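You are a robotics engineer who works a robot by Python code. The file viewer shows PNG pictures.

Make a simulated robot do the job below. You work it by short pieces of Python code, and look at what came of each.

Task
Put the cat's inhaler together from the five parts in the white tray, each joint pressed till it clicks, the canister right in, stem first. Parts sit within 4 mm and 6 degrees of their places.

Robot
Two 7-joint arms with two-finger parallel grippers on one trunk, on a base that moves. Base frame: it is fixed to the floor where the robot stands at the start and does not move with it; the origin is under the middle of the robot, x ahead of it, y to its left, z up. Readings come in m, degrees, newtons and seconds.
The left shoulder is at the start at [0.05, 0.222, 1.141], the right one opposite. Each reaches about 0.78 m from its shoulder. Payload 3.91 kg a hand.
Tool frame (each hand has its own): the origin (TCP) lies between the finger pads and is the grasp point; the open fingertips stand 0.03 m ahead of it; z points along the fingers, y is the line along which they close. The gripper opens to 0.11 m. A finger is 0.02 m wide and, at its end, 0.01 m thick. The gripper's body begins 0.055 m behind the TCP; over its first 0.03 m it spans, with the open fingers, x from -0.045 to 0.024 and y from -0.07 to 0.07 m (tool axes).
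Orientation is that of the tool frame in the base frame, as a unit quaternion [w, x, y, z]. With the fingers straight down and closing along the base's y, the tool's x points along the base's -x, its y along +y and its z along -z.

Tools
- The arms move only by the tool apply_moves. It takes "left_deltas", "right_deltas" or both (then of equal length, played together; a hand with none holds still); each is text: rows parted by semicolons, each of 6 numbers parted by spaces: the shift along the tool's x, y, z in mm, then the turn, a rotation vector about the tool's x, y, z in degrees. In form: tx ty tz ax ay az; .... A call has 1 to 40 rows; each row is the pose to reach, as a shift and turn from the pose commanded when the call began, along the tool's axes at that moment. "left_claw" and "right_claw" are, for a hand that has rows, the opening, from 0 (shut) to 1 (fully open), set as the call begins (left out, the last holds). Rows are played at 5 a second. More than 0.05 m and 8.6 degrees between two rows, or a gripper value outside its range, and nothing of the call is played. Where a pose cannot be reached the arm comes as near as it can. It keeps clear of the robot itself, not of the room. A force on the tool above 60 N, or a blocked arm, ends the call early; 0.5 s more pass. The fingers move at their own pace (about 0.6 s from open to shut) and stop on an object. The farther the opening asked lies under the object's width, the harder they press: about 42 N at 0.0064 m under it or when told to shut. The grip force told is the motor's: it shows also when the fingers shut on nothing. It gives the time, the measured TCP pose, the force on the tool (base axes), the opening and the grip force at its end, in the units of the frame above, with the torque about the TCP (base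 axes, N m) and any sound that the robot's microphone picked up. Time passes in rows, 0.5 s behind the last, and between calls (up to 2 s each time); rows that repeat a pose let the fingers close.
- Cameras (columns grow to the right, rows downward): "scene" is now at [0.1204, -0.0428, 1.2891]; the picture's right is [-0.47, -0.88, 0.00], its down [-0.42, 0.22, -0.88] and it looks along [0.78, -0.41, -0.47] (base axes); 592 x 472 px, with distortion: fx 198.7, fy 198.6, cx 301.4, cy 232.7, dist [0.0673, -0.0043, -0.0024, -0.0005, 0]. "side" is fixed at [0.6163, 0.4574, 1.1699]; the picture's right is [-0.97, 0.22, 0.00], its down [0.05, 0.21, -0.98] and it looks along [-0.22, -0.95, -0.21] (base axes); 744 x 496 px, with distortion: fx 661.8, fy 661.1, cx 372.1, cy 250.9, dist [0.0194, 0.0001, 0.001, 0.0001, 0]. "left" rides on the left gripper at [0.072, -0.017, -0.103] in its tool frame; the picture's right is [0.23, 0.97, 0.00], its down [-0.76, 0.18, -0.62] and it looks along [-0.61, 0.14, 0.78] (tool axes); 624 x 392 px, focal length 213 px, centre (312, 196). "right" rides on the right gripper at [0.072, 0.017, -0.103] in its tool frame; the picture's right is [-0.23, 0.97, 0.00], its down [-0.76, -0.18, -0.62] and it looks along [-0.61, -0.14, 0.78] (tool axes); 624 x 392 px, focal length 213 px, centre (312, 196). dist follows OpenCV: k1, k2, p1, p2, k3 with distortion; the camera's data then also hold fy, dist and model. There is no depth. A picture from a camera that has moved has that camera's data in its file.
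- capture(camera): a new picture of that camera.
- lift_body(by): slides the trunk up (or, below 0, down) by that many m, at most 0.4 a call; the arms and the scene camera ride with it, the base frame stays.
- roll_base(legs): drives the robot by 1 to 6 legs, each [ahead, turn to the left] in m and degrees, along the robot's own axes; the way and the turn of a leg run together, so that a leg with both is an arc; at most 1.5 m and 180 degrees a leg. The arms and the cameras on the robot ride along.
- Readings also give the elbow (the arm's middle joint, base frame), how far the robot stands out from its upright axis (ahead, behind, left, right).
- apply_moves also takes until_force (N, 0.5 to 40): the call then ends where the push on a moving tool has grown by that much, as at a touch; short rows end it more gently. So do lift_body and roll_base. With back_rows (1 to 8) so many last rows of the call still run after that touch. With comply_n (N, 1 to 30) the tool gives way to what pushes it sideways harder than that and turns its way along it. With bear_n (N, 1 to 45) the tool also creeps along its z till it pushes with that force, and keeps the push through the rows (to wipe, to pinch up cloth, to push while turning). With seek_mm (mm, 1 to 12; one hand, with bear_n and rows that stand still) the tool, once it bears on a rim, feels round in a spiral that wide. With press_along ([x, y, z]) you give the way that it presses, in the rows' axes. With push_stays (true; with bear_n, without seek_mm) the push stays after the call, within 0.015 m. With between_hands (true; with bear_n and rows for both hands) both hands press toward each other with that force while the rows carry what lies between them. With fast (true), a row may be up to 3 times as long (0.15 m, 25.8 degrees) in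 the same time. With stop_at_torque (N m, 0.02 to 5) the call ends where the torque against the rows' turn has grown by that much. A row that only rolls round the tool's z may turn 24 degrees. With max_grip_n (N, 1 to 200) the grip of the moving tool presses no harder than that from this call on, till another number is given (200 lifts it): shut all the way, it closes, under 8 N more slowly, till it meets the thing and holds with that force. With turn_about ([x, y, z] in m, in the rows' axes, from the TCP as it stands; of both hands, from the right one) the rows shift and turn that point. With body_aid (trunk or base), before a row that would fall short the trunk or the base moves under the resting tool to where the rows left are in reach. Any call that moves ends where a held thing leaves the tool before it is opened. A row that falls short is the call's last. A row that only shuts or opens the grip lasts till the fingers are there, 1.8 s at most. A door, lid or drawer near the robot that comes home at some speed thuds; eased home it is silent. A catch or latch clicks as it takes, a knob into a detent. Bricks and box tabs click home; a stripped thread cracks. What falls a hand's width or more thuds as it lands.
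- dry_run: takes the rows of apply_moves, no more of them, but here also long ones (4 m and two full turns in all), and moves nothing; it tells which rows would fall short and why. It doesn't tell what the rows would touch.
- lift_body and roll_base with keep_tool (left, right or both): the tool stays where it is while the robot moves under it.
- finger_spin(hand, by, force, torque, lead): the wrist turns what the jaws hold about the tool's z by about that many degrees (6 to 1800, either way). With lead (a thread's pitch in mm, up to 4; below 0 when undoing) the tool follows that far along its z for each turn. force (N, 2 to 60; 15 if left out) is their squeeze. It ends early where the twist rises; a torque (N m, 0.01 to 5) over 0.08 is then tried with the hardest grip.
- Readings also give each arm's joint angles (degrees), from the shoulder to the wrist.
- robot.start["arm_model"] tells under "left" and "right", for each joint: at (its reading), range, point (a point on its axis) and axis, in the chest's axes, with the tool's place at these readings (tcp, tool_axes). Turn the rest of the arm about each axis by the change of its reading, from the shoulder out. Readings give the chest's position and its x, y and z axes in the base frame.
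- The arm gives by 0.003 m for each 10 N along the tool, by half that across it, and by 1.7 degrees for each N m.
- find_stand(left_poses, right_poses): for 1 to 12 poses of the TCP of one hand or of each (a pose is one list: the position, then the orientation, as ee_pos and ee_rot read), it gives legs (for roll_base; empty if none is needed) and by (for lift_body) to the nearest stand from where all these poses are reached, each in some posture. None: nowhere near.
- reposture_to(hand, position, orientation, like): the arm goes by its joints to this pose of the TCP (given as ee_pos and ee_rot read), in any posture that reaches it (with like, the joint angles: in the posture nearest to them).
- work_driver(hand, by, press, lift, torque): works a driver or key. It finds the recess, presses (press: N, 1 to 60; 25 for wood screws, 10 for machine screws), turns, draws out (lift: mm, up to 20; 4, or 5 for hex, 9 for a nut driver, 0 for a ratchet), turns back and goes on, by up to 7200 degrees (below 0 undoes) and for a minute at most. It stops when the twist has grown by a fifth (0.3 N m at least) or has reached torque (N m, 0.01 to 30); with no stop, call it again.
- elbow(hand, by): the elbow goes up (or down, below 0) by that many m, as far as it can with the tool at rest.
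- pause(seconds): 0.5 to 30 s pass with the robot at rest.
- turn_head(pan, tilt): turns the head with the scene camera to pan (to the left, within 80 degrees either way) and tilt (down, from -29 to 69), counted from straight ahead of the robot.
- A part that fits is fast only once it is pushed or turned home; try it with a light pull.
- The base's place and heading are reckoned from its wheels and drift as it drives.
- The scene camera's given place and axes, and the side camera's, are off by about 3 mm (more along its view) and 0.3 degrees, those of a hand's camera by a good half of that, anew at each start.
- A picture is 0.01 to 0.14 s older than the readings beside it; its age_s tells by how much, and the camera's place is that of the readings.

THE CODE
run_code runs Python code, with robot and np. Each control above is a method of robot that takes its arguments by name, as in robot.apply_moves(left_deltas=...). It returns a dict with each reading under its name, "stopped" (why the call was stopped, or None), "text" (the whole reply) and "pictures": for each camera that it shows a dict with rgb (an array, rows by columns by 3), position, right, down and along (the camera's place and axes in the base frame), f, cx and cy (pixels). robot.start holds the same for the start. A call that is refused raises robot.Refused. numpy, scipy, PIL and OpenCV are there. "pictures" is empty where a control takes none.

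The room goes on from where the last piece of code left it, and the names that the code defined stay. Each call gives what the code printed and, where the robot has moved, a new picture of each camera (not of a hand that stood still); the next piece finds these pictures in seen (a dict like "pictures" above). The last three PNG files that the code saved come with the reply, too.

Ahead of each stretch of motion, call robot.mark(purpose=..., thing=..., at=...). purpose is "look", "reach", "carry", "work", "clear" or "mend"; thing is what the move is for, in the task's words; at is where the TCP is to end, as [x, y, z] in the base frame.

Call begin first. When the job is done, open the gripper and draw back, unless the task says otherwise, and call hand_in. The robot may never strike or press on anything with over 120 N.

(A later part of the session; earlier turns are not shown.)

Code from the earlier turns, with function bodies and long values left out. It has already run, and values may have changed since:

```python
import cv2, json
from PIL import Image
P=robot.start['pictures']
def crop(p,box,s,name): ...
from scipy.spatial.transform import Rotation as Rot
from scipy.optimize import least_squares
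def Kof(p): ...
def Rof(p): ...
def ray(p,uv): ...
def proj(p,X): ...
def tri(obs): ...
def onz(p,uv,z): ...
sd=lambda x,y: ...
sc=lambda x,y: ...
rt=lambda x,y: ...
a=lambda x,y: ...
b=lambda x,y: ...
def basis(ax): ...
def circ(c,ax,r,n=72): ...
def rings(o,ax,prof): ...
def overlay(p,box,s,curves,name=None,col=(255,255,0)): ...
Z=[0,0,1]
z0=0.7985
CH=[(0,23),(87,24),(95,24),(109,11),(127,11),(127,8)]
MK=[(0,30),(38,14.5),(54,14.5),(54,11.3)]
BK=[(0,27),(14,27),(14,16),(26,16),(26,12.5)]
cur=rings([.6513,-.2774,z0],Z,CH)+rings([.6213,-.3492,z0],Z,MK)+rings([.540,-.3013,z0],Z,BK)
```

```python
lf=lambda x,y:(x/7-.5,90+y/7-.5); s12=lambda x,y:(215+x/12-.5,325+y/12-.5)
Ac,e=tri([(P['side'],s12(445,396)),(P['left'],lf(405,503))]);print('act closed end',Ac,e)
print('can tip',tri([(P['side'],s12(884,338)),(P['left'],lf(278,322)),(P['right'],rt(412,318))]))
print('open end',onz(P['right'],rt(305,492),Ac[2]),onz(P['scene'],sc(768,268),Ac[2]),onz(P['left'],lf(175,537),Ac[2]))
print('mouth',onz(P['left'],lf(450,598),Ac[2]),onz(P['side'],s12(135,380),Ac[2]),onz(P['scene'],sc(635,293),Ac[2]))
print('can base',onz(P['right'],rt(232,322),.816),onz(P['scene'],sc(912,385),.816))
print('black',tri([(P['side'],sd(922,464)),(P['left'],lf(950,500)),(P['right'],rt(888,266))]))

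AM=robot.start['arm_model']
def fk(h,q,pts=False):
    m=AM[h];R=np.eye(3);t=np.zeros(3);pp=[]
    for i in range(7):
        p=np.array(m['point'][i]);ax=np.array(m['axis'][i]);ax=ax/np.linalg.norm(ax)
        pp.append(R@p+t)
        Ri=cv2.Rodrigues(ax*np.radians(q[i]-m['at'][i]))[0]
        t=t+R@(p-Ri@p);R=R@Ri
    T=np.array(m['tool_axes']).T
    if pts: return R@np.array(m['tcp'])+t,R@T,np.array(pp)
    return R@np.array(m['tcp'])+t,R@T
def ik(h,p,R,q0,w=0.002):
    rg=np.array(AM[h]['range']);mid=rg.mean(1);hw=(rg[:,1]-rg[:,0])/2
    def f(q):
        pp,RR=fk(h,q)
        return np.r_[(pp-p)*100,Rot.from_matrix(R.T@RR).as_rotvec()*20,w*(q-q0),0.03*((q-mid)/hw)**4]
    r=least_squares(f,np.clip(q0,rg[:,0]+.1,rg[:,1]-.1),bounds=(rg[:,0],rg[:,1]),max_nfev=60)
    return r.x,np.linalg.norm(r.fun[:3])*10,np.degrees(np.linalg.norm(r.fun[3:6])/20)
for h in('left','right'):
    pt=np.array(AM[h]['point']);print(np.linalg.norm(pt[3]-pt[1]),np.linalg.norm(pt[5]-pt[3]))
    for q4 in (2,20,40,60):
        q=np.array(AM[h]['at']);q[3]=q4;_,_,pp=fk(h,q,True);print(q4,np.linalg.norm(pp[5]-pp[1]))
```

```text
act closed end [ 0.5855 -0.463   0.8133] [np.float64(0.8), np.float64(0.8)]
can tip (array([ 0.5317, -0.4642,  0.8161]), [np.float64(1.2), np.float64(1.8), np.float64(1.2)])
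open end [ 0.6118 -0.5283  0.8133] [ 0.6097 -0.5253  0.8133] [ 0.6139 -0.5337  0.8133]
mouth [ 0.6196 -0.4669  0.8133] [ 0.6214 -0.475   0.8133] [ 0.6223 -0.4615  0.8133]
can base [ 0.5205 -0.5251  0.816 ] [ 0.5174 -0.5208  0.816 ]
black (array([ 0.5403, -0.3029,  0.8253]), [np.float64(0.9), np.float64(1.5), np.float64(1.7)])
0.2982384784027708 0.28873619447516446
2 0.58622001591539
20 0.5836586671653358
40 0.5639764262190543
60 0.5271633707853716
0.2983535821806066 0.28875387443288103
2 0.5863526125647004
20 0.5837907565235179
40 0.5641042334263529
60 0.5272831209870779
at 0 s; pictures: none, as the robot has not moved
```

```python
def hd(a): return np.array([np.cos(np.radians(a)),np.sin(np.radians(a)),0.])
def Rzx(z,x):
    z=np.array(z,float);z/=np.linalg.norm(z);x=np.array(x,float);x=x-z*(x@z);x/=np.linalg.norm(x)
    return np.array([x,np.cross(z,x),z]).T
def rz(a): return Rot.from_euler('z',a,degrees=True).as_matrix()
def rax(ax,a): return Rot.from_rotvec(np.array(ax,float)/np.linalg.norm(ax)*np.radians(a)).as_matrix()
DN=np.array([0,0,-1.]);UP=-DN
def trypose(h,name,p,R,stand,q0,multi=False):
    c,H=stand;W=rz(H)
    q,ep,er=ik(h,W.T@(np.array(p)-c),W.T@R,q0,w=0.0005)
    _,_,pp=fk(h,q,True)
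    print(h[0],name.ljust(16),np.round(q).astype(int),'err %.1f %.1f'%(ep,er),'elbow',np.round(W@pp[3]+c,2))
    return q
nn=hd(-18.5);tt=hd(71.5)
for (n_,t_,H,zc) in [(0.20,-0.20,-18.5,1.142),(0.20,-0.17,-25,1.142)]:
    c=nn*n_+tt*t_+[0,0,zc];st=(c,H);print('STAND',c,H)
    f_=hd(H);l_=hd(H+90)
    qL=np.array([70,70,-30,80,-65,95,-60.]);qR=np.array([70,70,-30,80,-65,95,-100.])
    q=trypose('left','chamber',[.651,-.278,.878],Rzx(DN,hd(H-135)),st,qL)
    J=c+f_*.42;J[2]=1.05
    q=trypose('left','join',J+l_*.075,Rzx(-l_,UP),st,q)
    q[6]=120
    q=trypose('left','can',[.52,-.52,.835],Rzx(DN,hd(78)),st,q)
    for a_ in (45,70,90):
        zt=hd(H+a_);bb=hd(H+a_+90)
        zl=rax(bb,20)@DN
        trypose('left','can in %d'%a_,np.array([.621,-.35,.996])+bb*.07-zl*.018,Rzx(zl,-bb),st,q)
    q=trypose('right','back',[.54,-.303,.845],Rzx(DN,hd(H+160)),st,qR)
    q=trypose('right','join',J-l_*.035,Rzx(l_,-f_),st,q)
    q=trypose('right','mask',[.621,-.35,1.01],Rzx(DN,hd(H+140)),st,q)
    for s in(1,-1):
        q[6]=70 if s>0 else -110
        q=trypose('right','act %d'%s,[.603,-.507,.833],Rzx(DN,s*hd(-68)),st,q)
        for a_ in (20,45,70,90):
            zt=hd(H+a_);bb=hd(H+a_+90);q2=q.copy();q2[6]=-90*s
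            trypose('right','act in %d'%a_,np.array([.621,-.35,.996])+bb*.028-zt*.018,Rzx(zt,s*bb),st,q2)
```

```text
STAND [ 0.1262 -0.2531  1.142 ] -18.5
l chamber          [  73   30  -78   82 -105   91  -85] err 0.0 0.0 elbow [ 0.53 -0.02  1.07]
l join             [ 38  47 -38 106 -43  52 -70] err 0.0 0.0 elbow [0.45 0.09 0.98]
l can              [  75  -16  -92   48 -102   82  162] err 0.0 0.0 elbow [ 0.47 -0.24  1.07]
l can in 45        [ 86  34 -74  86 -75 100  10] err 0.0 0.0 elbow [0.54 0.   1.13]
l can in 70        [ 83  37 -71  97 -79  92  42] err 0.0 0.0 elbow [0.53 0.02 1.12]
l can in 90        [ 84  36 -73 104 -84  86  67] err 0.0 0.0 elbow [0.53 0.02 1.12]
r back             [  71   -2  -87   77 -109   89  -82] err 0.0 0.0 elbow [ 0.38 -0.54  1.05]
r join             [  41   42  -44  107  -47   47 -157] err 0.0 0.0 elbow [ 0.2  -0.71  0.98]
r mask             [ 98  -5 -92  55 -82  93 -79] err 0.0 0.0 elbow [ 0.39 -0.53  1.18]
r act 1            [  81   17 -100   65  -93   76   99] err 0.0 0.0 elbow [ 0.35 -0.63  1.1 ]
r act in 20        [ 120  -23 -146  109 -164   85   69] err 0.5 0.5 elbow [ 0.37 -0.44  1.26]
r act in 45        [  13    2  -35  113 -159   33  -99] err 0.0 0.0 elbow [ 0.19 -0.5   0.86]
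r act in 70        [  40   28  -55  103  -84   19 -135] err 0.0 0.0 elbow [ 0.24 -0.66  0.94]
r act in 90        [  39   19  -40   87  -64   54 -160] err 0.0 0.0 elbow [ 0.26 -0.62  0.93]
r act -1           [ 81  17 -99  65 -93  76 -81] err 0.0 0.0 elbow [ 0.35 -0.63  1.09]
r act in 20        [  85   13  -94  111 -164   76  172] err 30.0 23.4 elbow [ 0.37 -0.62  1.11]
r act in 45        [  13    1  -34  113 -159   33   81] err 0.0 0.0 elbow [ 0.18 -0.5   0.86]
r act in 70        [ 41  29 -56 103 -83  18  44] err 0.0 0.0 elbow [ 0.24 -0.66  0.95]
r act in 90        [ 46  25 -53  87 -50  46  14] err 0.0 0.0 elbow [ 0.27 -0.65  0.96]
STAND [ 0.1357 -0.2247  1.142 ] -25
l chamber          [  71   35  -76   88 -105   92  -85] err 0.0 0.0 elbow [ 0.56 -0.    1.06]
l join             [ 38  47 -39 106 -43  52 -70] err 0.0 0.0 elbow [0.49 0.08 0.98]
l can              [  75  -12  -91   50 -102   82  166] err 0.0 0.0 elbow [ 0.49 -0.24  1.07]
l can in 45        [ 85  38 -74  88 -74 101   9] err 0.0 0.0 elbow [0.57 0.   1.13]
l can in 70        [ 82  41 -70 100 -78  93  40] err 0.0 0.0 elbow [0.56 0.02 1.12]
l can in 90        [ 83  42 -71 107 -83  87  65] err 0.0 0.0 elbow [0.56 0.02 1.12]
r back             [  71   -4  -88   76 -109   89  -80] err 0.0 0.0 elbow [ 0.36 -0.53  1.05]
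r join             [  44   44  -48  107  -43   45 -160] err 0.0 0.0 elbow [ 0.15 -0.7   0.99]
r mask             [100 -10 -94  51 -79  91 -79] err 0.0 0.0 elbow [ 0.38 -0.5   1.19]
r act 1            [  82   10 -102   57  -89   75   91] err 0.0 0.0 elbow [ 0.34 -0.6   1.1 ]
r act in 20        [ 116  -23 -141  105 -164   86   63] err 0.1 0.1 elbow [ 0.37 -0.44  1.25]
r act in 45        [  12   -4  -36  111 -163   34 -100] err 0.0 0.0 elbow [ 0.17 -0.45  0.86]
r act in 70        [  50   29  -69  103  -89    8 -124] err 0.0 0.0 elbow [ 0.23 -0.65  0.98]
r act in 90        [  40   17  -44   87  -65   50 -159] err 0.0 0.0 elbow [ 0.24 -0.6   0.93]
r act -1           [  82   10 -101   57  -90   75  -89] err 0.0 0.0 elbow [ 0.34 -0.6   1.1 ]
r act in 20        [  85    7  -94  107 -164   78  172] err 29.7 23.5 elbow [ 0.35 -0.59  1.11]
r act in 45        [  12   -4  -36  111 -163   34   79] err 0.0 0.0 elbow [ 0.17 -0.45  0.86]
r act in 70        [ 50  29 -69 103 -90   8  56] err 0.0 0.0 elbow [ 0.22 -0.65  0.97]
r act in 90        [ 49  23 -58  87 -48  41  13] err 0.0 0.0 elbow [ 0.24 -0.63  0.97]
at 0 s; pictures: none, as the robot has not moved
```

```python
def sim(legs,x=0.0037,y=0.0013,H=-0.1):
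    for d,a in legs:
        for i in range(50):
            H+=a/100;x+=d/50*np.cos(np.radians(H));y+=d/50*np.sin(np.radians(H));H+=a/100
    return x,y,H
legs=[[0.03,-66],[0.215,0],[0.05,44]];print(sim(legs))
robot.mark(purpose='reach',thing='the parts in the white tray',at=[0.465,-0.375,1.08])
r=robot.roll_base(legs=legs);print(r['text'])
robot.mark(purpose='look',thing='the parts in the white tray',at=r['left_ee_pos'])
r=robot.turn_head(pan=3,tilt=45);print(r['text'])
```

```text
(np.float64(0.14960175178299134), np.float64(-0.24470435939474064), -22.099999999999984)
time_s: 6.7
left_ee_pos: [0.4661, -0.3738, 1.0809]
left_ee_rot: [0.0, 0.184, 0.983, 0.0]
left_contact_force: [-0.3, -0.2, 0.0]
left_moment: [-0.02, 0.01, 0.0]
left_opening: 0.1097
left_finger_force: 0.0
left_joint angles: [103.3, 14.5, -78.8, 104.2, -73.7, 100.6, -87.5]
left_elbow: [0.5622, -0.1094, 1.2118]
right_ee_pos: [0.2783, -0.6933, 1.1041]
right_ee_rot: [0.0, 0.183, 0.983, 0.0]
right_contact_force: [0.2, -0.4, 0.4]
right_moment: [0.0, 0.02, 0.02]
right_opening: 0.1101
right_finger_force: 0.0
right_joint angles: [20.8, 102.4, 5.6, 122.9, -64.9, 105.3, -145.4]
right_elbow: [0.0056, -0.743, 1.2108]
trunk travel left (down, up): [-0.383, 0.099]
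robot x, y, heading: [0.1514, -0.2445, -21.1]
stands out: [0.4, 0.293, 0.332, 0.581]
chest position: [0.1504, -0.2476, 1.1413]
chest axes: [[0.9326, -0.3609, 0.0002], [0.3609, 0.9326, 0.0001], [-0.0002, 0.0, 1.0]]
head pan, tilt: [-28.1, 28.2]
time_s: 8.0
left_ee_pos: [0.4664, -0.3737, 1.0809]
left_ee_rot: [0.0, 0.184, 0.983, 0.0]
left_contact_force: [0.5, 0.7, -1.1]
left_moment: [-0.04, 0.03, 0.01]
left_opening: 0.1097
left_finger_force: 0.0
left_joint angles: [103.3, 14.5, -78.8, 104.2, -73.7, 100.6, -87.5]
left_elbow: [0.5605, -0.1076, 1.2117]
right_ee_pos: [0.2788, -0.6933, 1.1041]
right_ee_rot: [0.0, 0.183, 0.983, 0.0]
right_contact_force: [0.4, -0.6, -0.6]
right_moment: [0.0, -0.01, -0.02]
right_opening: 0.1101
right_finger_force: 0.1
right_joint angles: [20.8, 102.4, 5.7, 122.9, -64.9, 105.3, -145.4]
right_elbow: [0.0056, -0.743, 1.2108]
trunk travel left (down, up): [-0.383, 0.099]
robot x, y, heading: [0.1515, -0.2445, -21.0]
stands out: [0.4, 0.293, 0.332, 0.581]
chest position: [0.1506, -0.2476, 1.1413]
chest axes: [[0.9328, -0.3605, 0.0], [0.3605, 0.9328, 0.0], [0.0, 0.0, 1.0]]
head pan, tilt: [3.0, 45.1]
at 8 s; pictures: scene, right, left, side
```

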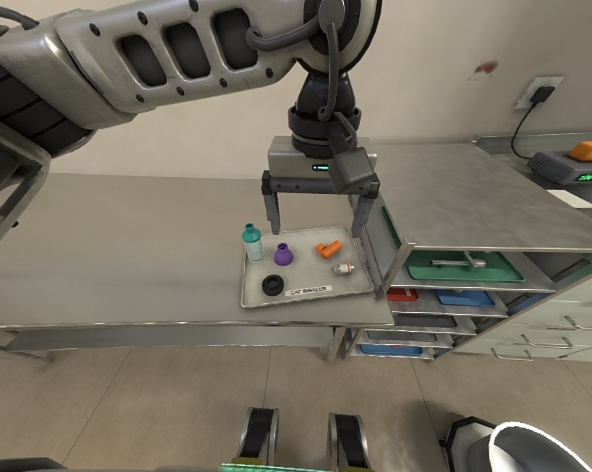

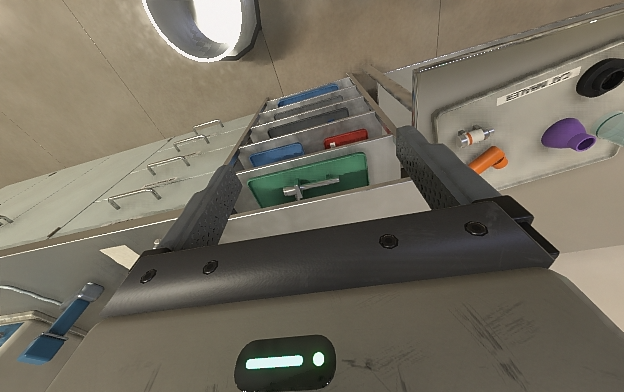

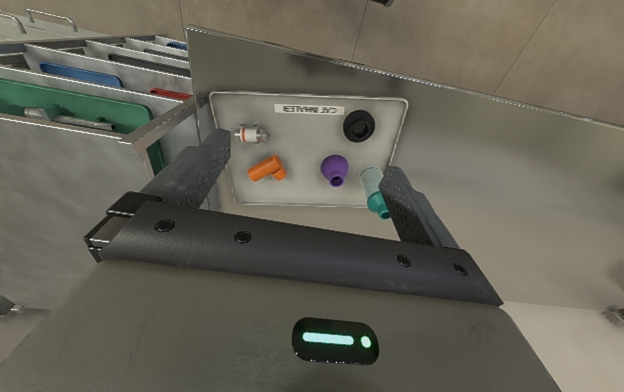

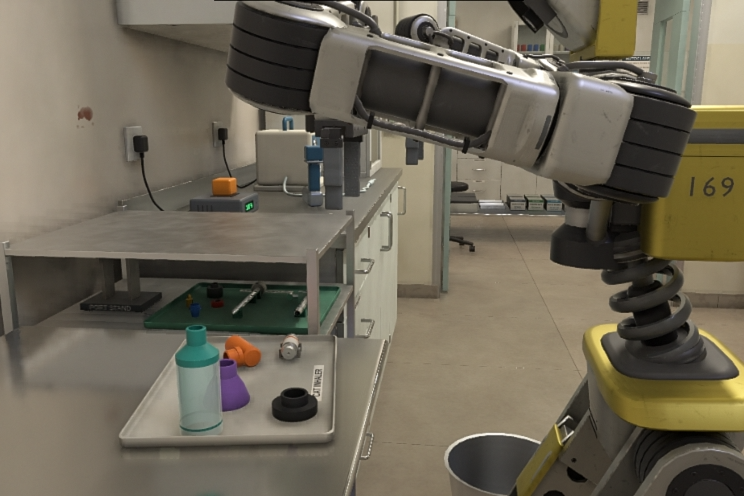

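```python
P1=dict(seen);S1=r;last=r
crop(P1['left'],(200,80,420,230),6,'a.png')
crop(P1['right'],(424,40,624,200),6,'b.png')
crop(P1['scene'],(230,210,385,315),8,'c.png')
for k,v in P1.items():
    print(k,{a:b for a,b in v.items() if a!='rgb'})
```

```text
scene {'position': array([ 0.2642, -0.2857,  1.2636]), 'right': array([-0.311 , -0.9504,  0.    ]), 'down': array([-0.6727,  0.2201, -0.7064]), 'along': array([ 0.6714, -0.2197, -0.7078]), 'f': 198.7, 'cx': 301.4, 'cy': 232.7, 'fy': 198.6, 'dist': array([ 0.0673, -0.0043, -0.0024, -0.0005,  0.    ]), 'model': 'radial', 'age_s': 0.034}
right {'position': array([ 0.2177, -0.6519,  1.2075]), 'right': array([0.5627, 0.8266, 0.0004]), 'down': array([ 0.6461, -0.4401,  0.6235]), 'along': array([ 0.5156, -0.3507, -0.7818]), 'f': 213.0, 'cx': 312.0, 'cy': 196.0, 'age_s': 0.03}
left {'position': array([ 0.3926, -0.3628,  1.1839]), 'right': array([0.1391, 0.9903, 0.0001]), 'down': array([ 0.7748, -0.1088,  0.6227]), 'along': array([ 0.6167, -0.0866, -0.7824]), 'f': 213.0, 'cx': 312.0, 'cy': 196.0, 'age_s': 0.049}
side {'position': array([0.6163, 0.4574, 1.1699]), 'right': array([-0.9749,  0.2227,  0.    ]), 'down': array([ 0.0479,  0.2096, -0.9766]), 'along': array([-0.2175, -0.9521, -0.215 ]), 'f': 661.8, 'cx': 372.1, 'cy': 250.9, 'fy': 661.1, 'dist': array([0.0194, 0.0001, 0.001 , 0.0001, 0.    ]), 'model': 'radial', 'age_s': 0.024}
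at 8 s; pictures: a.png, b.png, c.png
```

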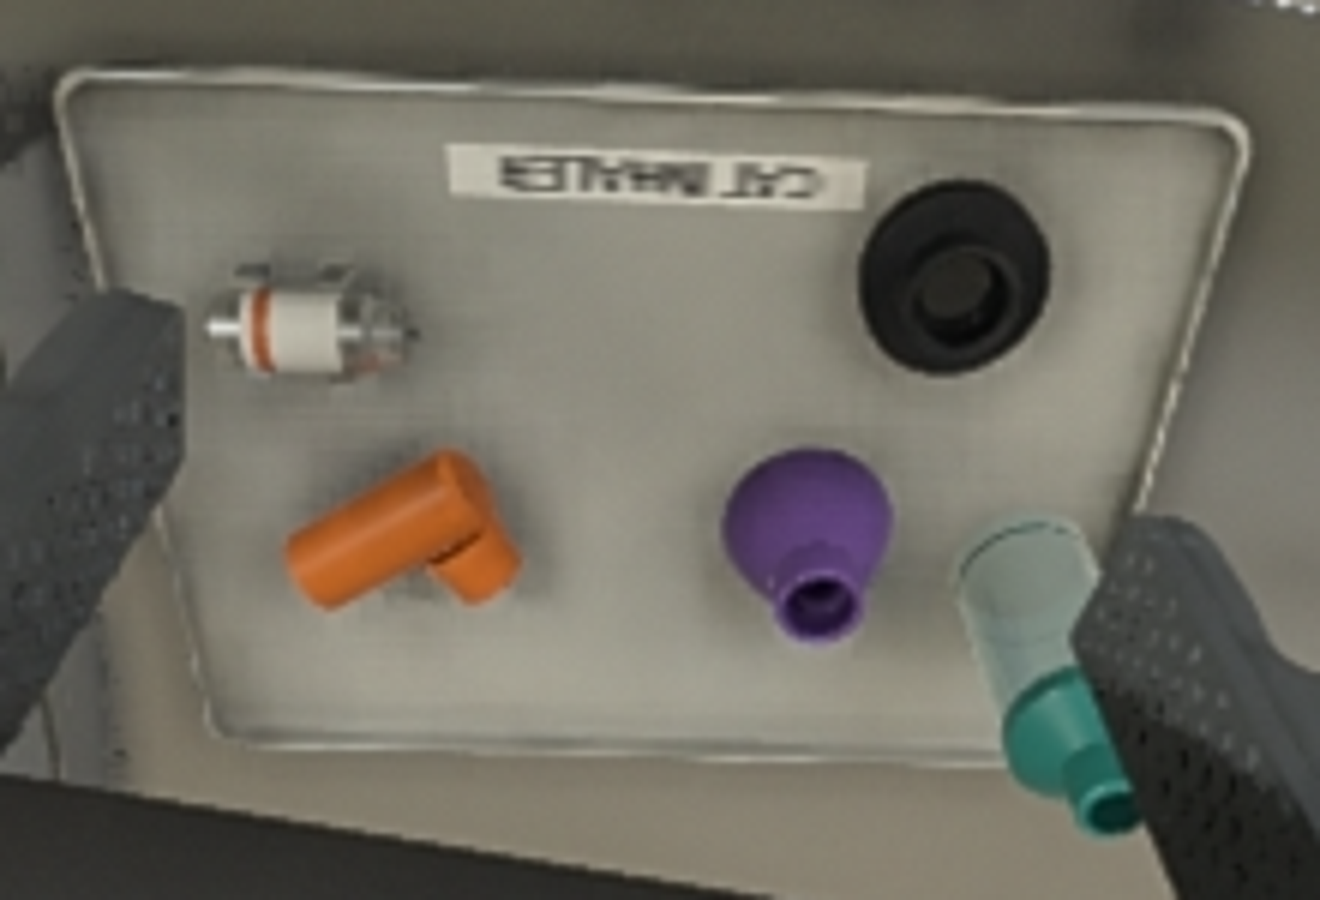

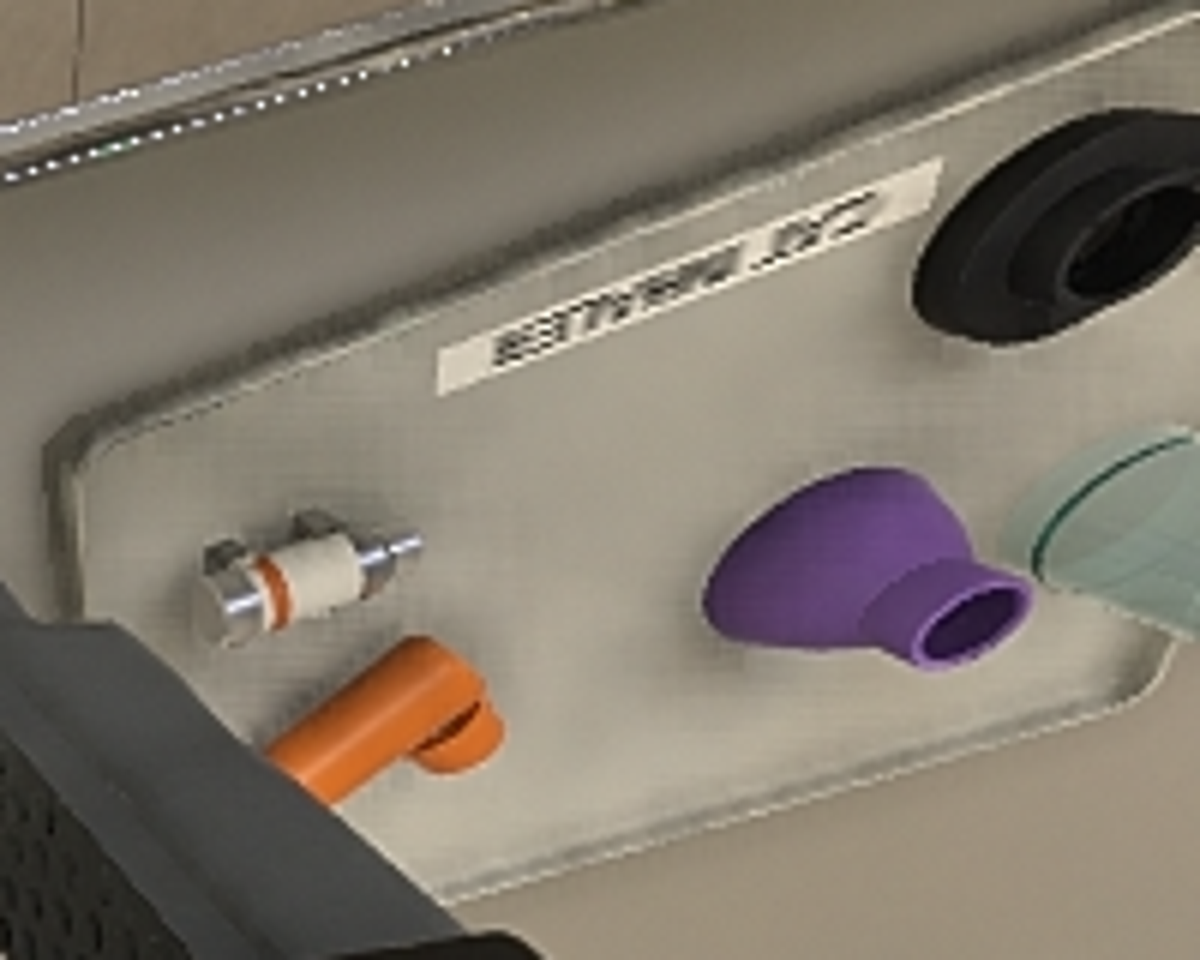

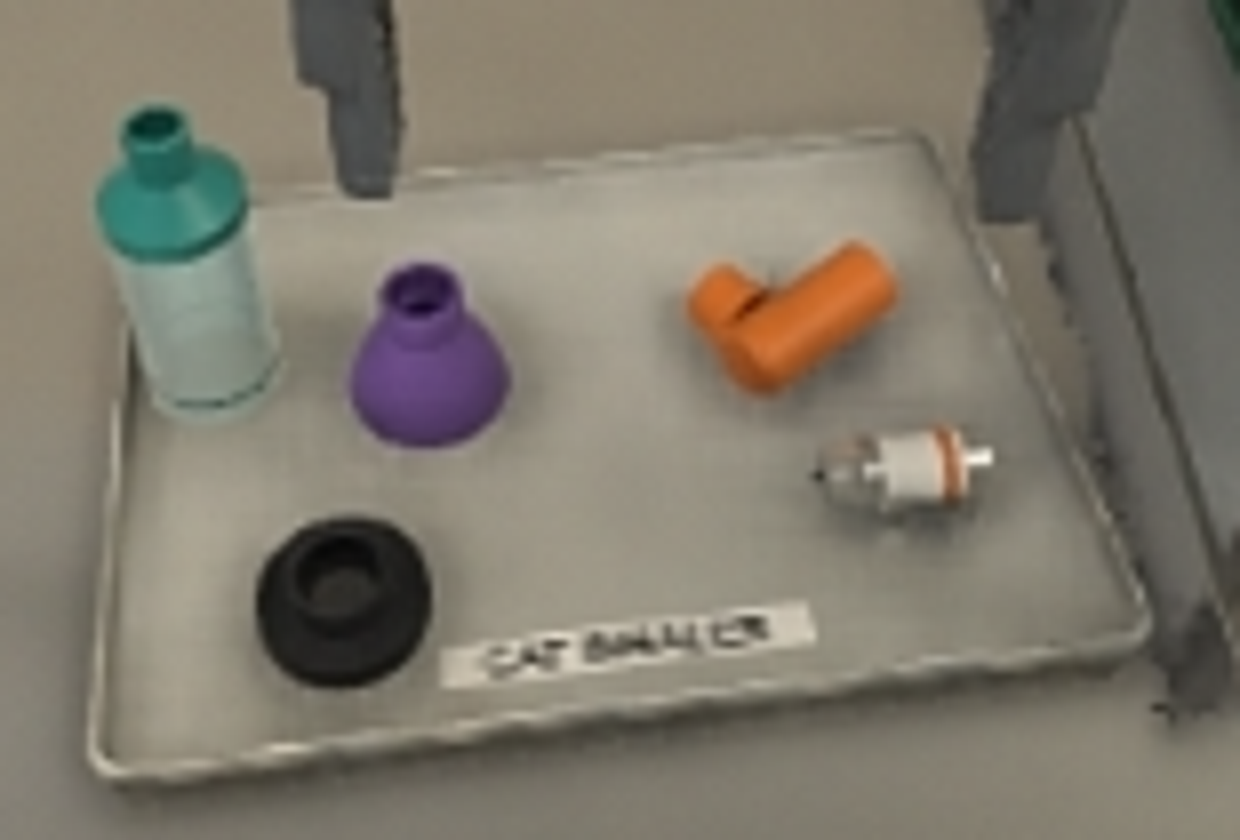

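```python
def pose(r,h):
    q=r[h+'_ee_rot'];return np.array(r[h+'_ee_pos'],float),Rot.from_quat([q[1],q[2],q[3],q[0]]).as_matrix()
MOUNT={}
for h in('left','right'):
    ts=[];Rs=[]
    for rr,pp in((robot.start,P),(S1,P1)):
        p,R=pose(rr,h);ts.append(R.T@(pp[h]['position']-p));Rs.append(R.T@Rof(pp[h]))
    print(h,ts,Rs)
    MOUNT[h]=(np.mean(ts,0),Rot.from_matrix(Rs).mean().as_matrix())
print(S1['left_ee_rot'],S1['left_ee_pos'])
def fingers(p,R,op):
    cs=[]
    for s in(1,-1):
        y=s*op/2
        cs.append(np.array([[.01,y,-.03],[.01,y,.03],[-.01,y,.03],[-.01,y,-.03]])@R.T+p)
        cs.append(np.array([[.01,y,.03],[.01,y+s*.01,.03],[.01,y+s*.01,.005]])@R.T+p)
    return cs
ims=[]
for h,bx in(('left',[(170,115,250,215),(365,155,445,255)]),('right',[(180,155,260,255),(380,115,460,215)])):
    for b_ in bx: ims.append(overlay(P1[h],b_,5,fingers(*pose(S1,h),.11)))
Image.fromarray(np.hstack(ims)).save('a.png')
l1=lambda x,y:(200+x/6-.5,80+y/6-.5);r1=lambda x,y:(424+x/6-.5,40+y/6-.5);c1=lambda x,y:(230+x/8-.5,210+y/8-.5)
print('mask',tri([(P1['left'],l1(819,604)),(P1['right'],r1(970,622)),(P1['scene'],c1(420,291))]))
print('black',tri([(P1['left'],l1(959,295)),(P1['right'],r1(1141,240)),(P1['scene'],c1(337,570))]))
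print('cham',tri([(P1['left'],l1(1110,808)),(P1['scene'],c1(154,124)),(P1['side'],sd(430,137))]))
print('lab',tri([(P1['left'],l1(446,143)),(P1['right'],r1(439,350)),(P1['scene'],c1(818,640))]))
print('lab',tri([(P1['left'],l1(869,160)),(P1['right'],r1(944,155)),(P1['scene'],c1(441,690))]))
```

```text
left [array([ 0.0718, -0.0175, -0.104 ]), array([ 0.0727, -0.0165, -0.103 ])] [array([[ 0.2272, -0.7617, -0.6068],
       [ 0.9738,  0.1791,  0.1398],
       [ 0.0023, -0.6227,  0.7824]]), array([[ 0.2285, -0.7617, -0.6063],
       [ 0.9735,  0.1788,  0.1423],
       [-0.    , -0.6227,  0.7824]])]
right [array([ 0.0732,  0.0166, -0.1033]), array([ 0.0719,  0.0166, -0.1034])] [array([[-0.228 , -0.7615, -0.6067],
       [ 0.9737, -0.1775, -0.1431],
       [ 0.0013, -0.6234,  0.7819]]), array([[-0.2276, -0.7612, -0.6072],
       [ 0.9738, -0.1781, -0.1416],
       [-0.0004, -0.6235,  0.7818]])]
[0.0, 0.184, 0.983, 0.0] [0.4664, -0.3737, 1.0809]
mask (array([ 0.6179, -0.3478,  0.8588]), [np.float64(2.0), np.float64(0.8), np.float64(1.9)])
black (array([ 0.5364, -0.3   ,  0.834 ]), [np.float64(2.8), np.float64(0.8), np.float64(2.2)])
cham (array([ 0.6513, -0.2761,  0.9261]), [np.float64(1.3), np.float64(1.6), np.float64(1.0)])
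lab (array([ 0.483 , -0.4388,  0.806 ]), [np.float64(1.9), np.float64(0.6), np.float64(1.4)])
lab (array([ 0.5035, -0.3214,  0.8066]), [np.float64(2.3), np.float64(0.9), np.float64(1.5)])
at 8 s; pictures: a.png
```

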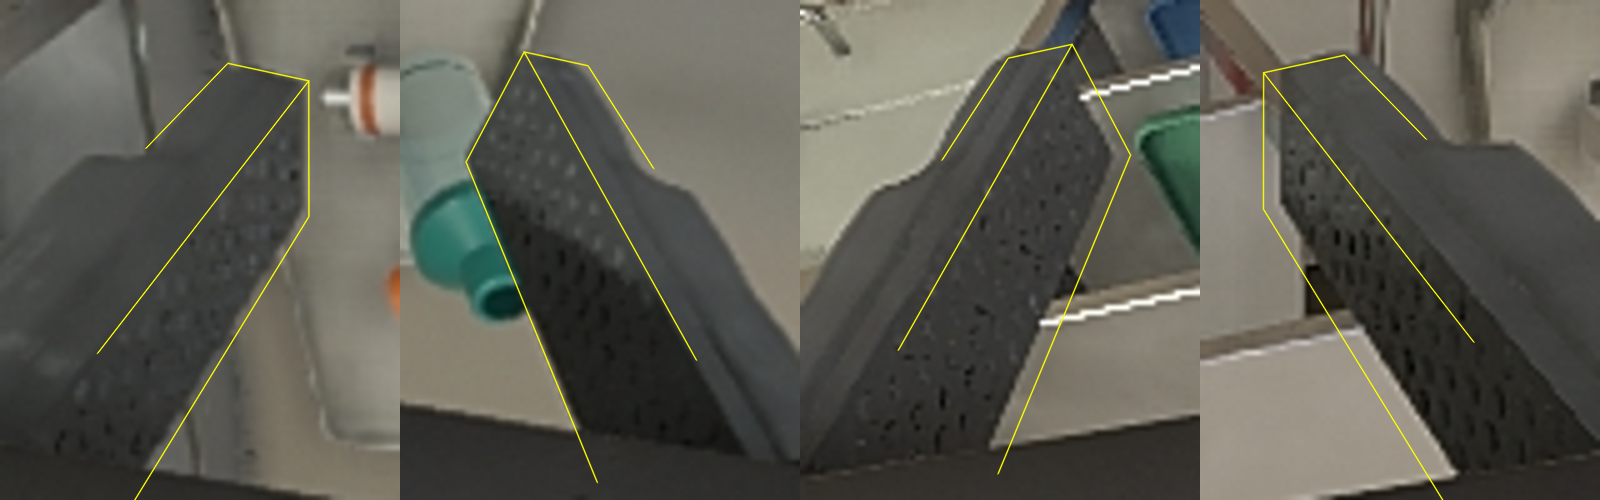

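```python
ims=[]
for h,bx in(('left',[(200,120,240,170),(370,158,410,208)]),('right',[(210,158,250,208),(388,118,428,168)])):
    for b_ in bx: ims.append(np.vstack([overlay(pp[h],b_,10,[]) for pp in (P,P1)]))
Image.fromarray(np.hstack(ims)).save('a.png')
F0=fingers(*pose(robot.start,'left'),.11)+fingers(*pose(robot.start,'right'),.11)
F1=fingers(*pose(S1,'left'),.11)+fingers(*pose(S1,'right'),.11)
overlay(P['side'],(440,130,670,300),6,F0,'b.png')
Image.fromarray(np.vstack([overlay(P1['scene'],(250,180,390,250),10,F1),overlay(P['scene'],(100,220,450,370),4,F0)])).save('c.png')
c=robot.capture(camera='left');print(c.keys());print(c['text']);print(c['pictures']['left']['position'],np.abs(c['pictures']['left']['rgb'].astype(int)-P1['left']['rgb']).mean())
```

```text
dict_keys(['stopped', 'text', 'taken', 'pictures'])
taken
[ 0.3926 -0.3628  1.1839] 2.124979559131345
at 8 s; pictures: a.png, b.png, c.png
```

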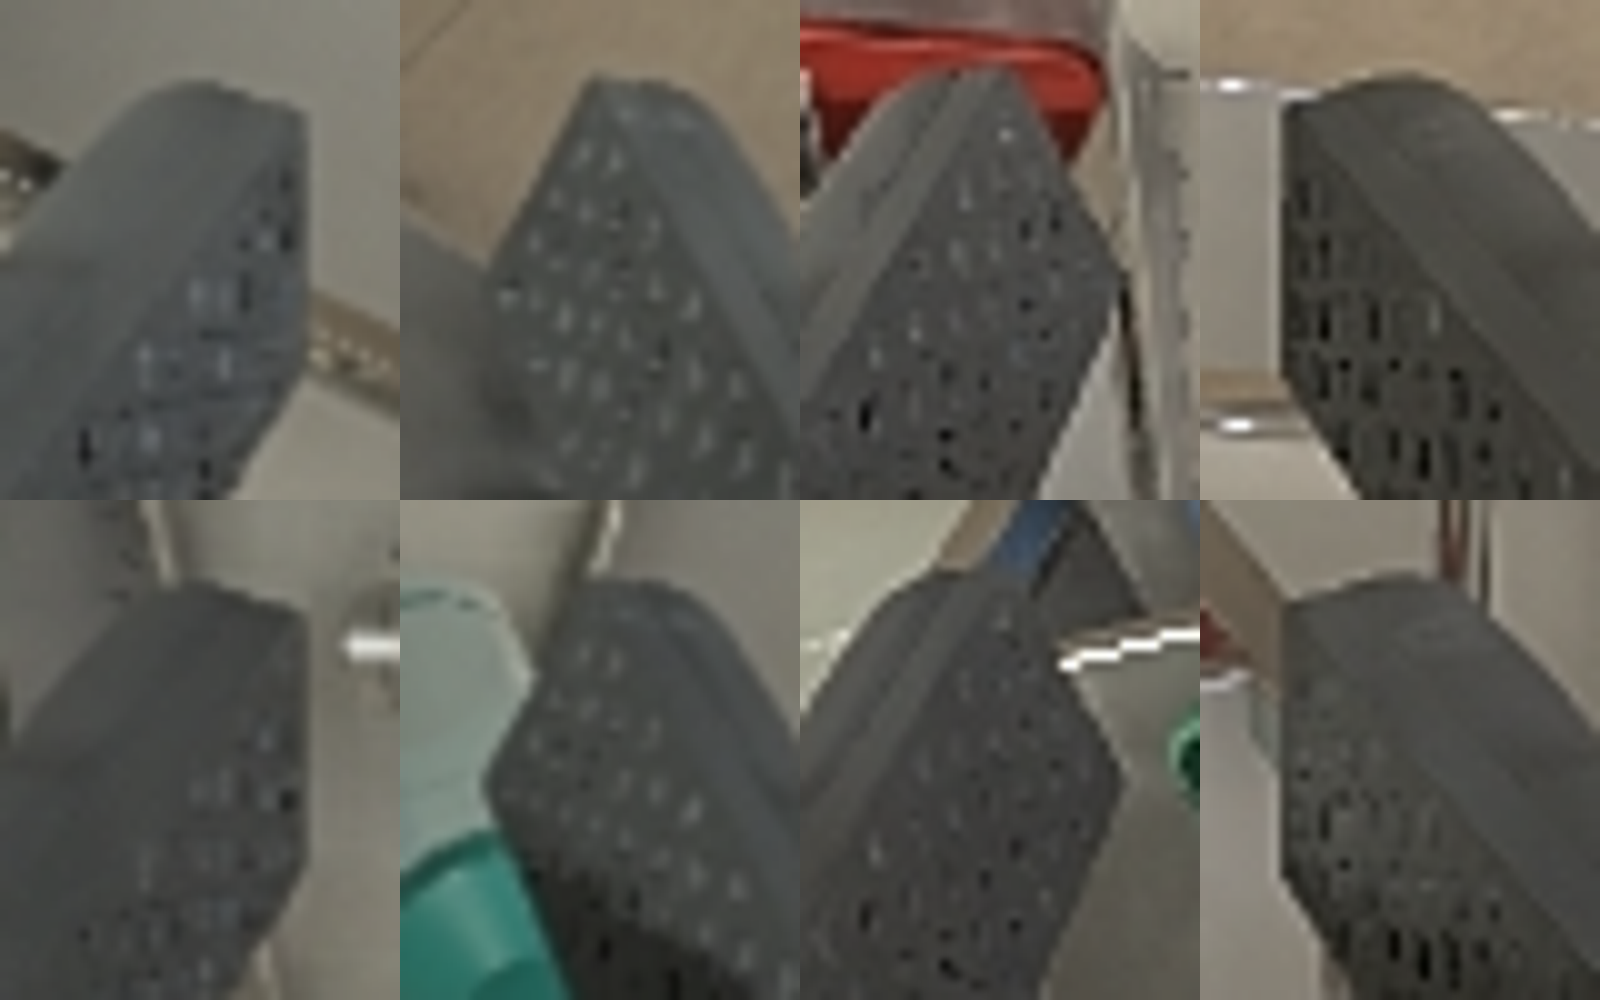

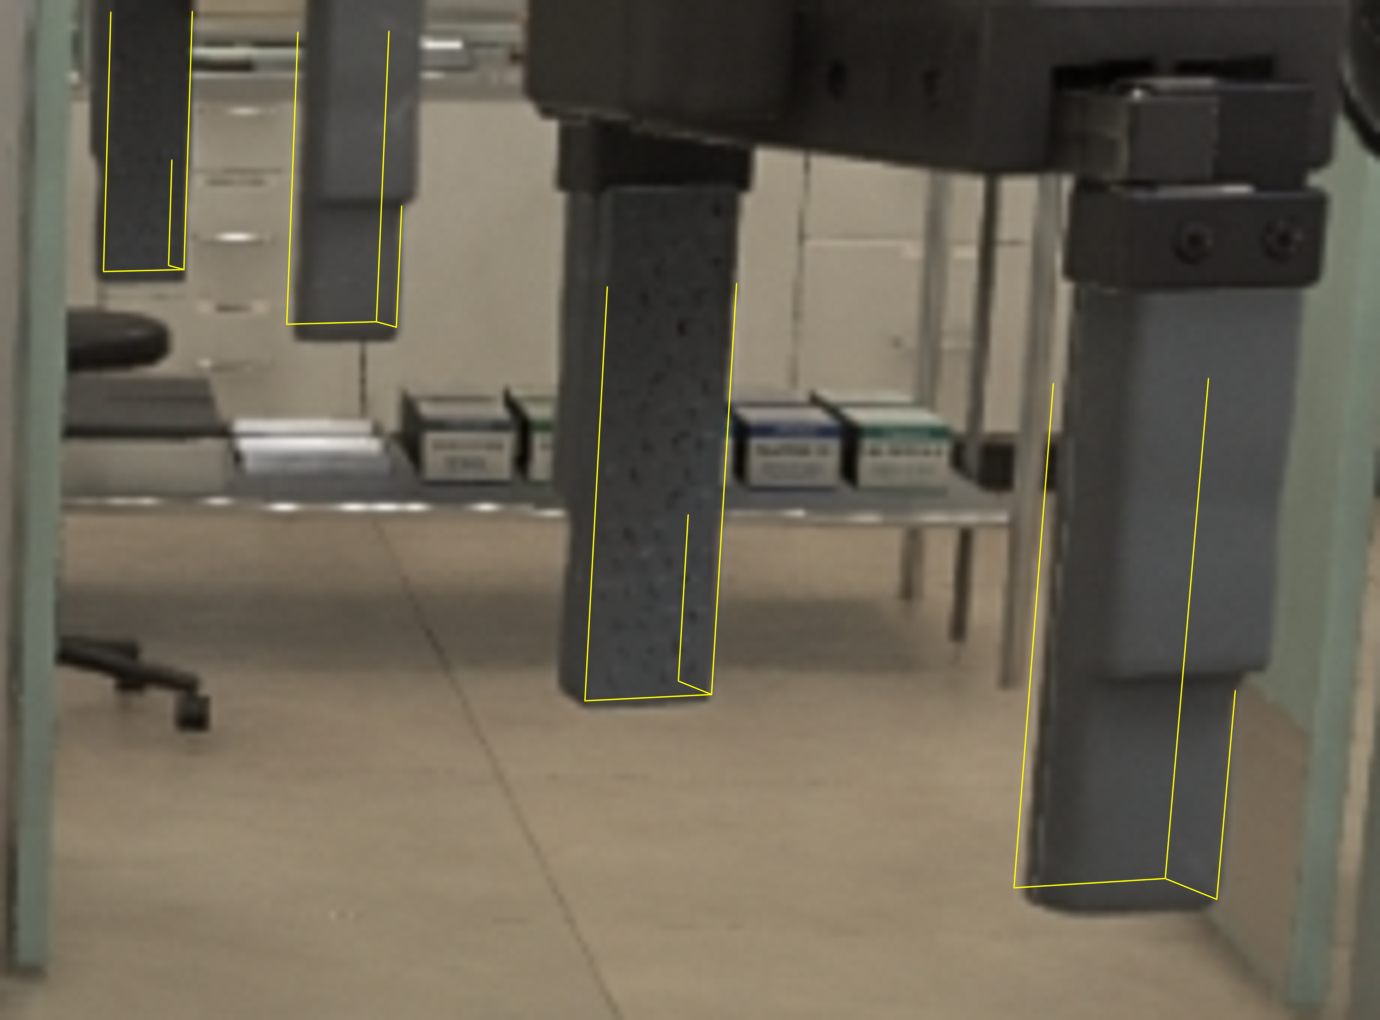

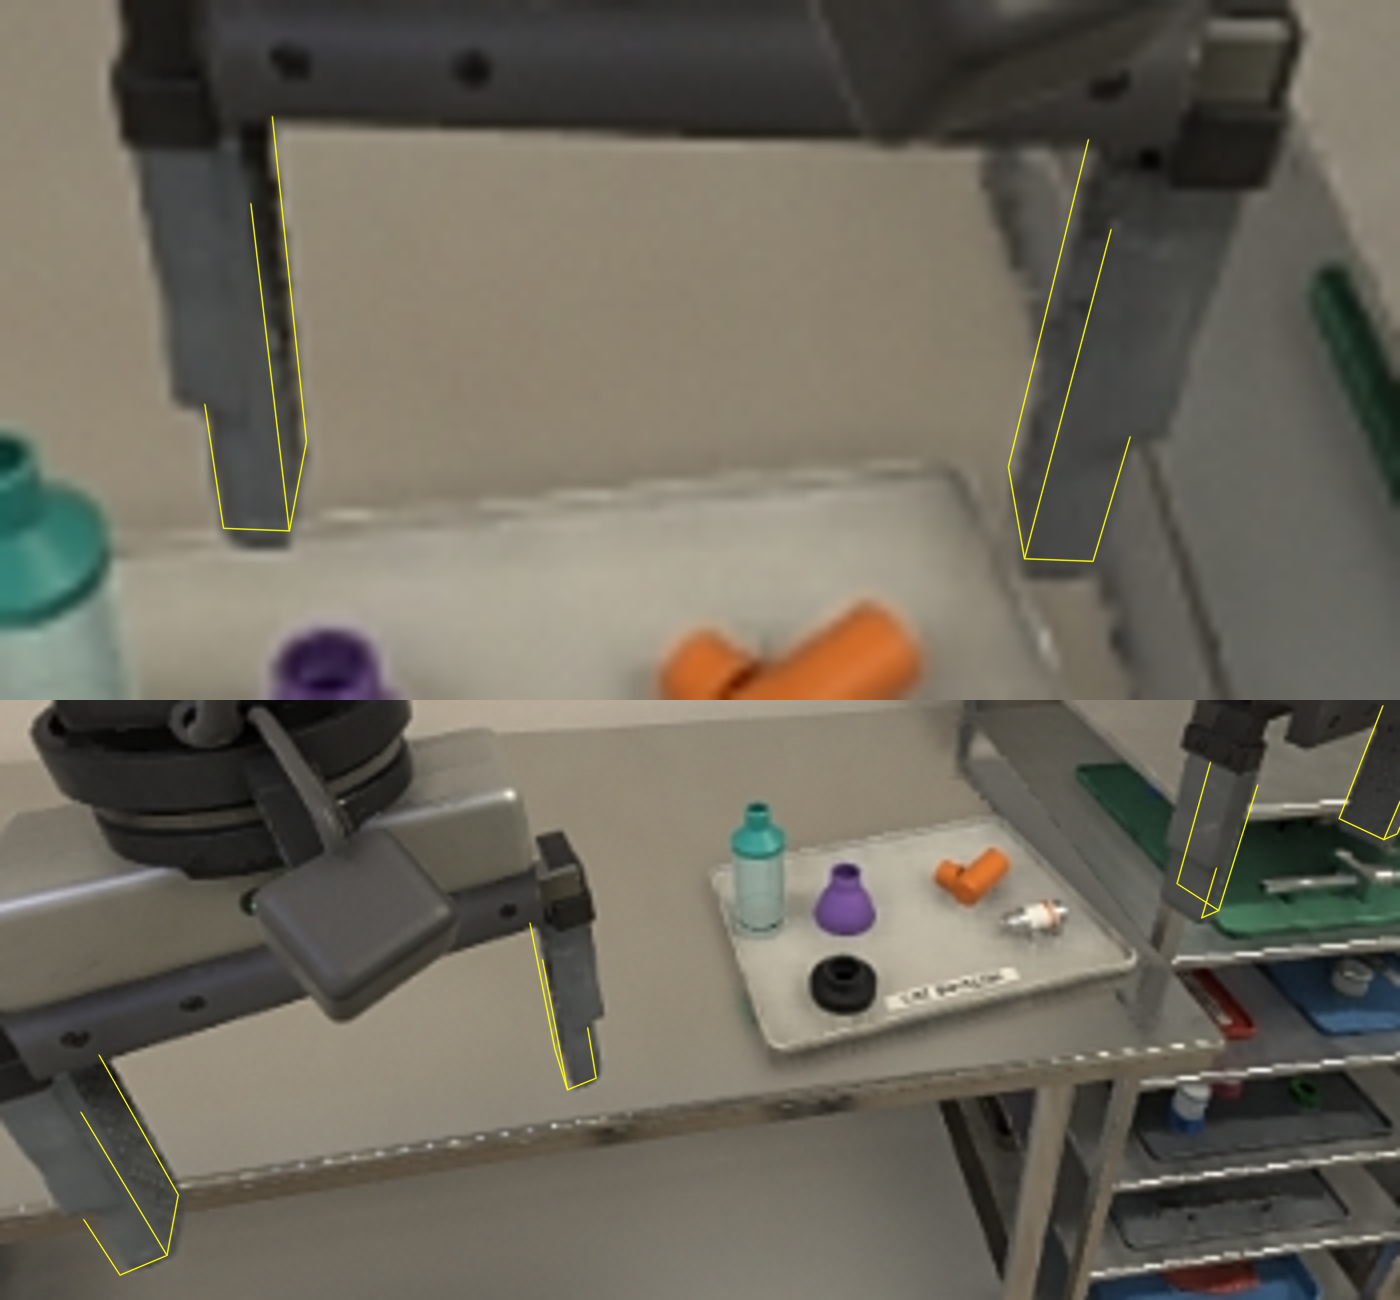

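```python
lib=r'''
Sm=np.diag([1,-1,1.]);Fm=np.diag([-1,1,1.])
_R=Rot.from_matrix([MOUNT['left'][1],Sm@MOUNT['right'][1]@Fm]).mean().as_matrix()
NOM={'left':(np.array([.0724,-.0168,-.1034]),_R),'right':(np.array([.0724,.0168,-.1034]),Sm@_R@Fm)}
V={};PR={};BL={};SH={}
def par(n,v,sig,force=False):
    if force or n not in V: V[n]=np.array(v,float)
    PR[n]=(np.array(v,float),np.ones(len(v))*np.array(sig,float))
def rv(d): return cv2.Rodrigues(np.radians(np.array(d,float)))[0]
class Spy(dict):
    def __init__(s): s.u=set()
    def __getitem__(s,k): s.u.add(k);return V[k]
def shot(i,r,pics,stand=1):
    d={'pics':dict(pics),'stand':stand,'r':r}
    for h in('left','right'):
        p,R=pose(r,h)
        if h in pics:
            Rc=Rof(pics[h])@NOM[h][1].T;R=Rot.from_matrix([R,Rc,Rc]).mean().as_matrix()
            p=(p+pics[h]['position']-R@NOM[h][0])/2
        d[h]=(p,R);par('n%s%s'%(h,i),np.zeros(6),[.35]*3+[.06]*3)
    par('nscene%s'%i,np.zeros(6),[.3]*3+[.05]*3)
    SH[i]=d
def drift(v,p,R):
    d=v['drift'];W=rv([0,0,d[2]]);c=np.array([.15,-.245,0])
    return c+W@(p-c)+[d[0]/1e3,d[1]/1e3,0],W@R
def comp(p,R,d): return p+R@d[:3]/1e3,R@rv(d[3:6])
def hand(v,i,h):
    p,R=comp(*SH[i][h],v['n%s%s'%(h,i)])
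    return drift(v,p,R) if SH[i]['stand']==0 else (p,R)
def cam(v,i,c):
    if c in NOM:
        p,R=hand(v,i,c);p,R=p+R@NOM[c][0],R@NOM[c][1]
    else:
        pc=SH[i]['pics'][c];p,R=np.array(pc['position']),Rof(pc)
        if c=='scene': p,R=comp(p,R,v['nscene%s'%i])
        if c=='side' or SH[i]['stand']==0: p,R=drift(v,p,R)
    return comp(p,R,v['c'+c])
def pj(v,i,c,X):
    p,R=cam(v,i,c);pc=SH[i]['pics'][c];Xc=(np.atleast_2d(X)-p)@R
    x=Xc[:,0]/Xc[:,2];y=Xc[:,1]/Xc[:,2]
    if 'dist' in pc:
        k1,k2,p1,p2,k3=pc['dist'];r2=x*x+y*y;g=1+k1*r2+k2*r2*r2
        x,y=x*g+2*p1*x*y+p2*(r2+2*x*x),y*g+p1*(r2+2*y*y)+2*p2*x*y
    return np.c_[x*pc['f']+pc['cx'],y*pc.get('fy',pc['f'])+pc['cy']]+v['pp'][0]
def cpic(i,c):
    p,R=cam(V,i,c);d=dict(SH[i]['pics'][c]);d.update(position=p,right=R[:,0],down=R[:,1],along=R[:,2]);d['cx']+=V['pp'][0];d['cy']+=V['pp'][0];return d
def block(n,f):
    s=Spy();f(s);BL[n]=(f,sorted(s.u))
def ptobs(n,i,c,fX,uv,sig=.35): block((n,i,c),lambda v:(pj(v,i,c,fX(v))[0]-np.array(uv))/sig)
COV={}
def solve(it=5,only=None):
    names=[n for n in V if only is None or n in only];off={};k=0
    for n in names: off[n]=k;k+=len(V[n])
    for _ in range(it):
        H=np.zeros((k,k));g=np.zeros(k)
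        for n in names:
            ix=np.arange(off[n],off[n]+len(V[n]));H[ix,ix]+=1/PR[n][1]**2;g[ix]+=(V[n]-PR[n][0])/PR[n][1]**2
        for bn,(f,us) in BL.items():
            us=[u for u in us if u in off]
            if not us: continue
            r0=f(V);J=[];ix=[]
            for u in us:
                for j in range(len(V[u])):
                    V[u][j]+=.01;J.append((f(V)-r0)/.01);V[u][j]-=.01;ix.append(off[u]+j)
            J=np.array(J).T;w=1/(1+(r0/getattr(f,'c',2.))**2)
            H[np.ix_(ix,ix)]+=J.T@(J*w[:,None]);g[ix]+=J.T@(w*r0)
        C=np.linalg.inv(H);d=-C@g
        for n in names:
            sl=slice(off[n],off[n]+len(V[n]));V[n]+=d[sl];COV[n]=np.sqrt(np.diag(C)[sl])
def show(*ns):
    for n in ns: print(n,np.round(V[n],2),'+-',np.round(COV.get(n,0),2))
def tip(i,h,sx,sy):
    op=SH[i]['r'][h+'_opening']
    if op>.109: op=.11
    def f(v):
        p,R=hand(v,i,h);t=v['tip'];return p+R@np.array([sx*t[0]/1e3,sy*(op/2+t[1]/1e3),t[2]/1e3])
    return f
'''
exec(lib)
par('drift',[0,0,0],[4,4,.5]);par('pp',[-.25],.25);par('tip',[10,0,30],[.4,.4,.5])
for c in('left','right'): par('c'+c,np.zeros(6),[1.5,1.5,4,.17,.17,.17])
for c in('scene','side'): par('c'+c,np.zeros(6),[2.5,2.5,7,.3,.3,.3])
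shot(0,robot.start,P,0);shot(1,S1,P1,1)
s8=lambda x,y:(165+x/8-.5,315+y/8-.5)
PT={'la':([484,-441,802],[(0,'side',sd(1069,326)),(0,'right',rt(432,167)),(0,'left',lf(326,138)),(1,'left',l1(446,143)),(1,'right',r1(439,350)),(1,'scene',c1(819,640))]),
'lb':([504,-323,802],[(0,'side',sd(1058,505)),(0,'right',rt(799,153)),(0,'left',lf(881,325)),(1,'left',l1(869,160)),(1,'right',r1(944,155)),(1,'scene',c1(441,690))]),
'lc':([499,-444,802],[(0,'side',s8(1194,401)),(0,'right',rt(435,205)),(0,'left',lf(345,191)),(1,'left',l1(451,195)),(1,'right',r1(438,397)),(1,'scene',c1(809,602))]),
'ld':([519,-326,802],[(0,'left',lf(883,370)),(1,'left',l1(862,211)),(1,'right',r1(934,207)),(1,'scene',c1(441,651))]),
'mt':([620,-349,855],[(0,'scene',sc(418,294)),(1,'left',l1(819,604)),(1,'right',r1(970,622)),(1,'scene',c1(420,291))]),
'bt':([540,-301,826],[(0,'side',sd(922,464)),(0,'left',lf(950,500)),(0,'right',rt(888,266)),(1,'left',l1(959,295)),(1,'right',r1(1141,240)),(1,'scene',c1(337,570))]),
'ct':([651,-277,926],[(0,'side',s8(248,103)),(0,'scene',sc(220,153)),(1,'left',l1(1110,808)),(1,'scene',c1(154,124))])}
for n,(x0,ob) in PT.items():
    par(n,x0,50)
    for i,c,uv in ob: ptobs(n,i,c,(lambda v,n=n:v[n]/1e3),uv,.3 if n[0]=='l' else .5)
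def Zm(x0,y0,s): return lambda x,y:(x0+x/s-.5,y0+y/s-.5)
for h,ob in(('left',[(1,-1,Zm(200,120,10)(308,113)),(-1,-1,Zm(200,120,10)(310,362)),(1,1,Zm(370,158,10)(192,75)),(-1,1,Zm(370,158,10)(80,288))]),
            ('right',[(1,-1,Zm(210,158,10)(211,64)),(-1,-1,Zm(210,158,10)(326,284)),(1,1,Zm(388,118,10)(82,105)),(-1,1,Zm(388,118,10)(80,372))])):
    for sx,sy,uv in ob: ptobs('tip%s%d%d'%(h,sx,sy),1,h,tip(1,h,sx,sy),uv,.3)
z_=Zm(440,130,6)
for h,sx,sy,uv in[('left',1,-1,z_(713,704)),('left',-1,-1,z_(586,711)),('left',-1,1,z_(1026,900)),('right',1,-1,z_(184,280)),('right',-1,-1,z_(104,282)),('right',-1,1,z_(291,337))]:
    ptobs('tip%s%d%d'%(h,sx,sy),0,'side',tip(0,h,sx,sy),uv,.5)
z_=Zm(250,180,10)
for h,sx,sy,uv in[('left',1,1,z_(290,548)),('left',1,-1,z_(1027,577))]:
    ptobs('tip%s%d%d'%(h,sx,sy),1,'scene',tip(1,h,sx,sy),uv,.4)
solve(6);show('drift','pp','tip','cleft','cright','cscene','cside',*PT)
for n,(f,u) in BL.items():
    if np.abs(f(V)).max()>1.3: print(n,f(V))
```

```text
drift [ 1.32 -0.39  0.34] +- [0.91 1.55 0.19]
pp [-0.31] +- [0.21]
tip [ 9.57  0.55 29.98] +- [0.09 0.24 0.47]
cleft [ 0.63 -0.18 -1.02 -0.01  0.03 -0.08] +- [0.34 0.46 0.77 0.12 0.1  0.08]
cright [-0.03 -0.3   5.26 -0.    0.01  0.07] +- [0.36 0.42 0.75 0.11 0.11 0.07]
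cscene [-1.33 -2.5  -0.25  0.09  0.13 -0.06] +- [1.14 1.14 1.85 0.17 0.17 0.18]
cside [-0.75  0.01  2.83  0.19  0.04 -0.11] +- [1.54 1.16 2.48 0.09 0.1  0.12]
la [ 484.99 -440.42  803.91] +- [0.76 0.61 1.18]
lb [ 505.96 -322.16  803.74] +- [0.78 0.68 1.19]
lc [ 498.9  -442.53  804.35] +- [0.78 0.62 1.19]
ld [ 519.37 -324.53  804.78] +- [0.84 0.68 1.26]
mt [ 622.24 -348.33  855.01] +- [1.51 0.93 1.68]
bt [ 541.05 -299.4   828.48] +- [0.91 0.77 1.21]
ct [ 651.94 -276.1   927.42] +- [1.19 0.98 1.09]
('bt', 0, 'side') [1.4133 0.1206]
('bt', 0, 'right') [1.1856 1.3494]
('bt', 1, 'left') [1.53   1.8604]
('tipleft-1-1', 1, 'left') [-0.0948  2.6026]
at 8 s; pictures: none, as the robot has not moved
```

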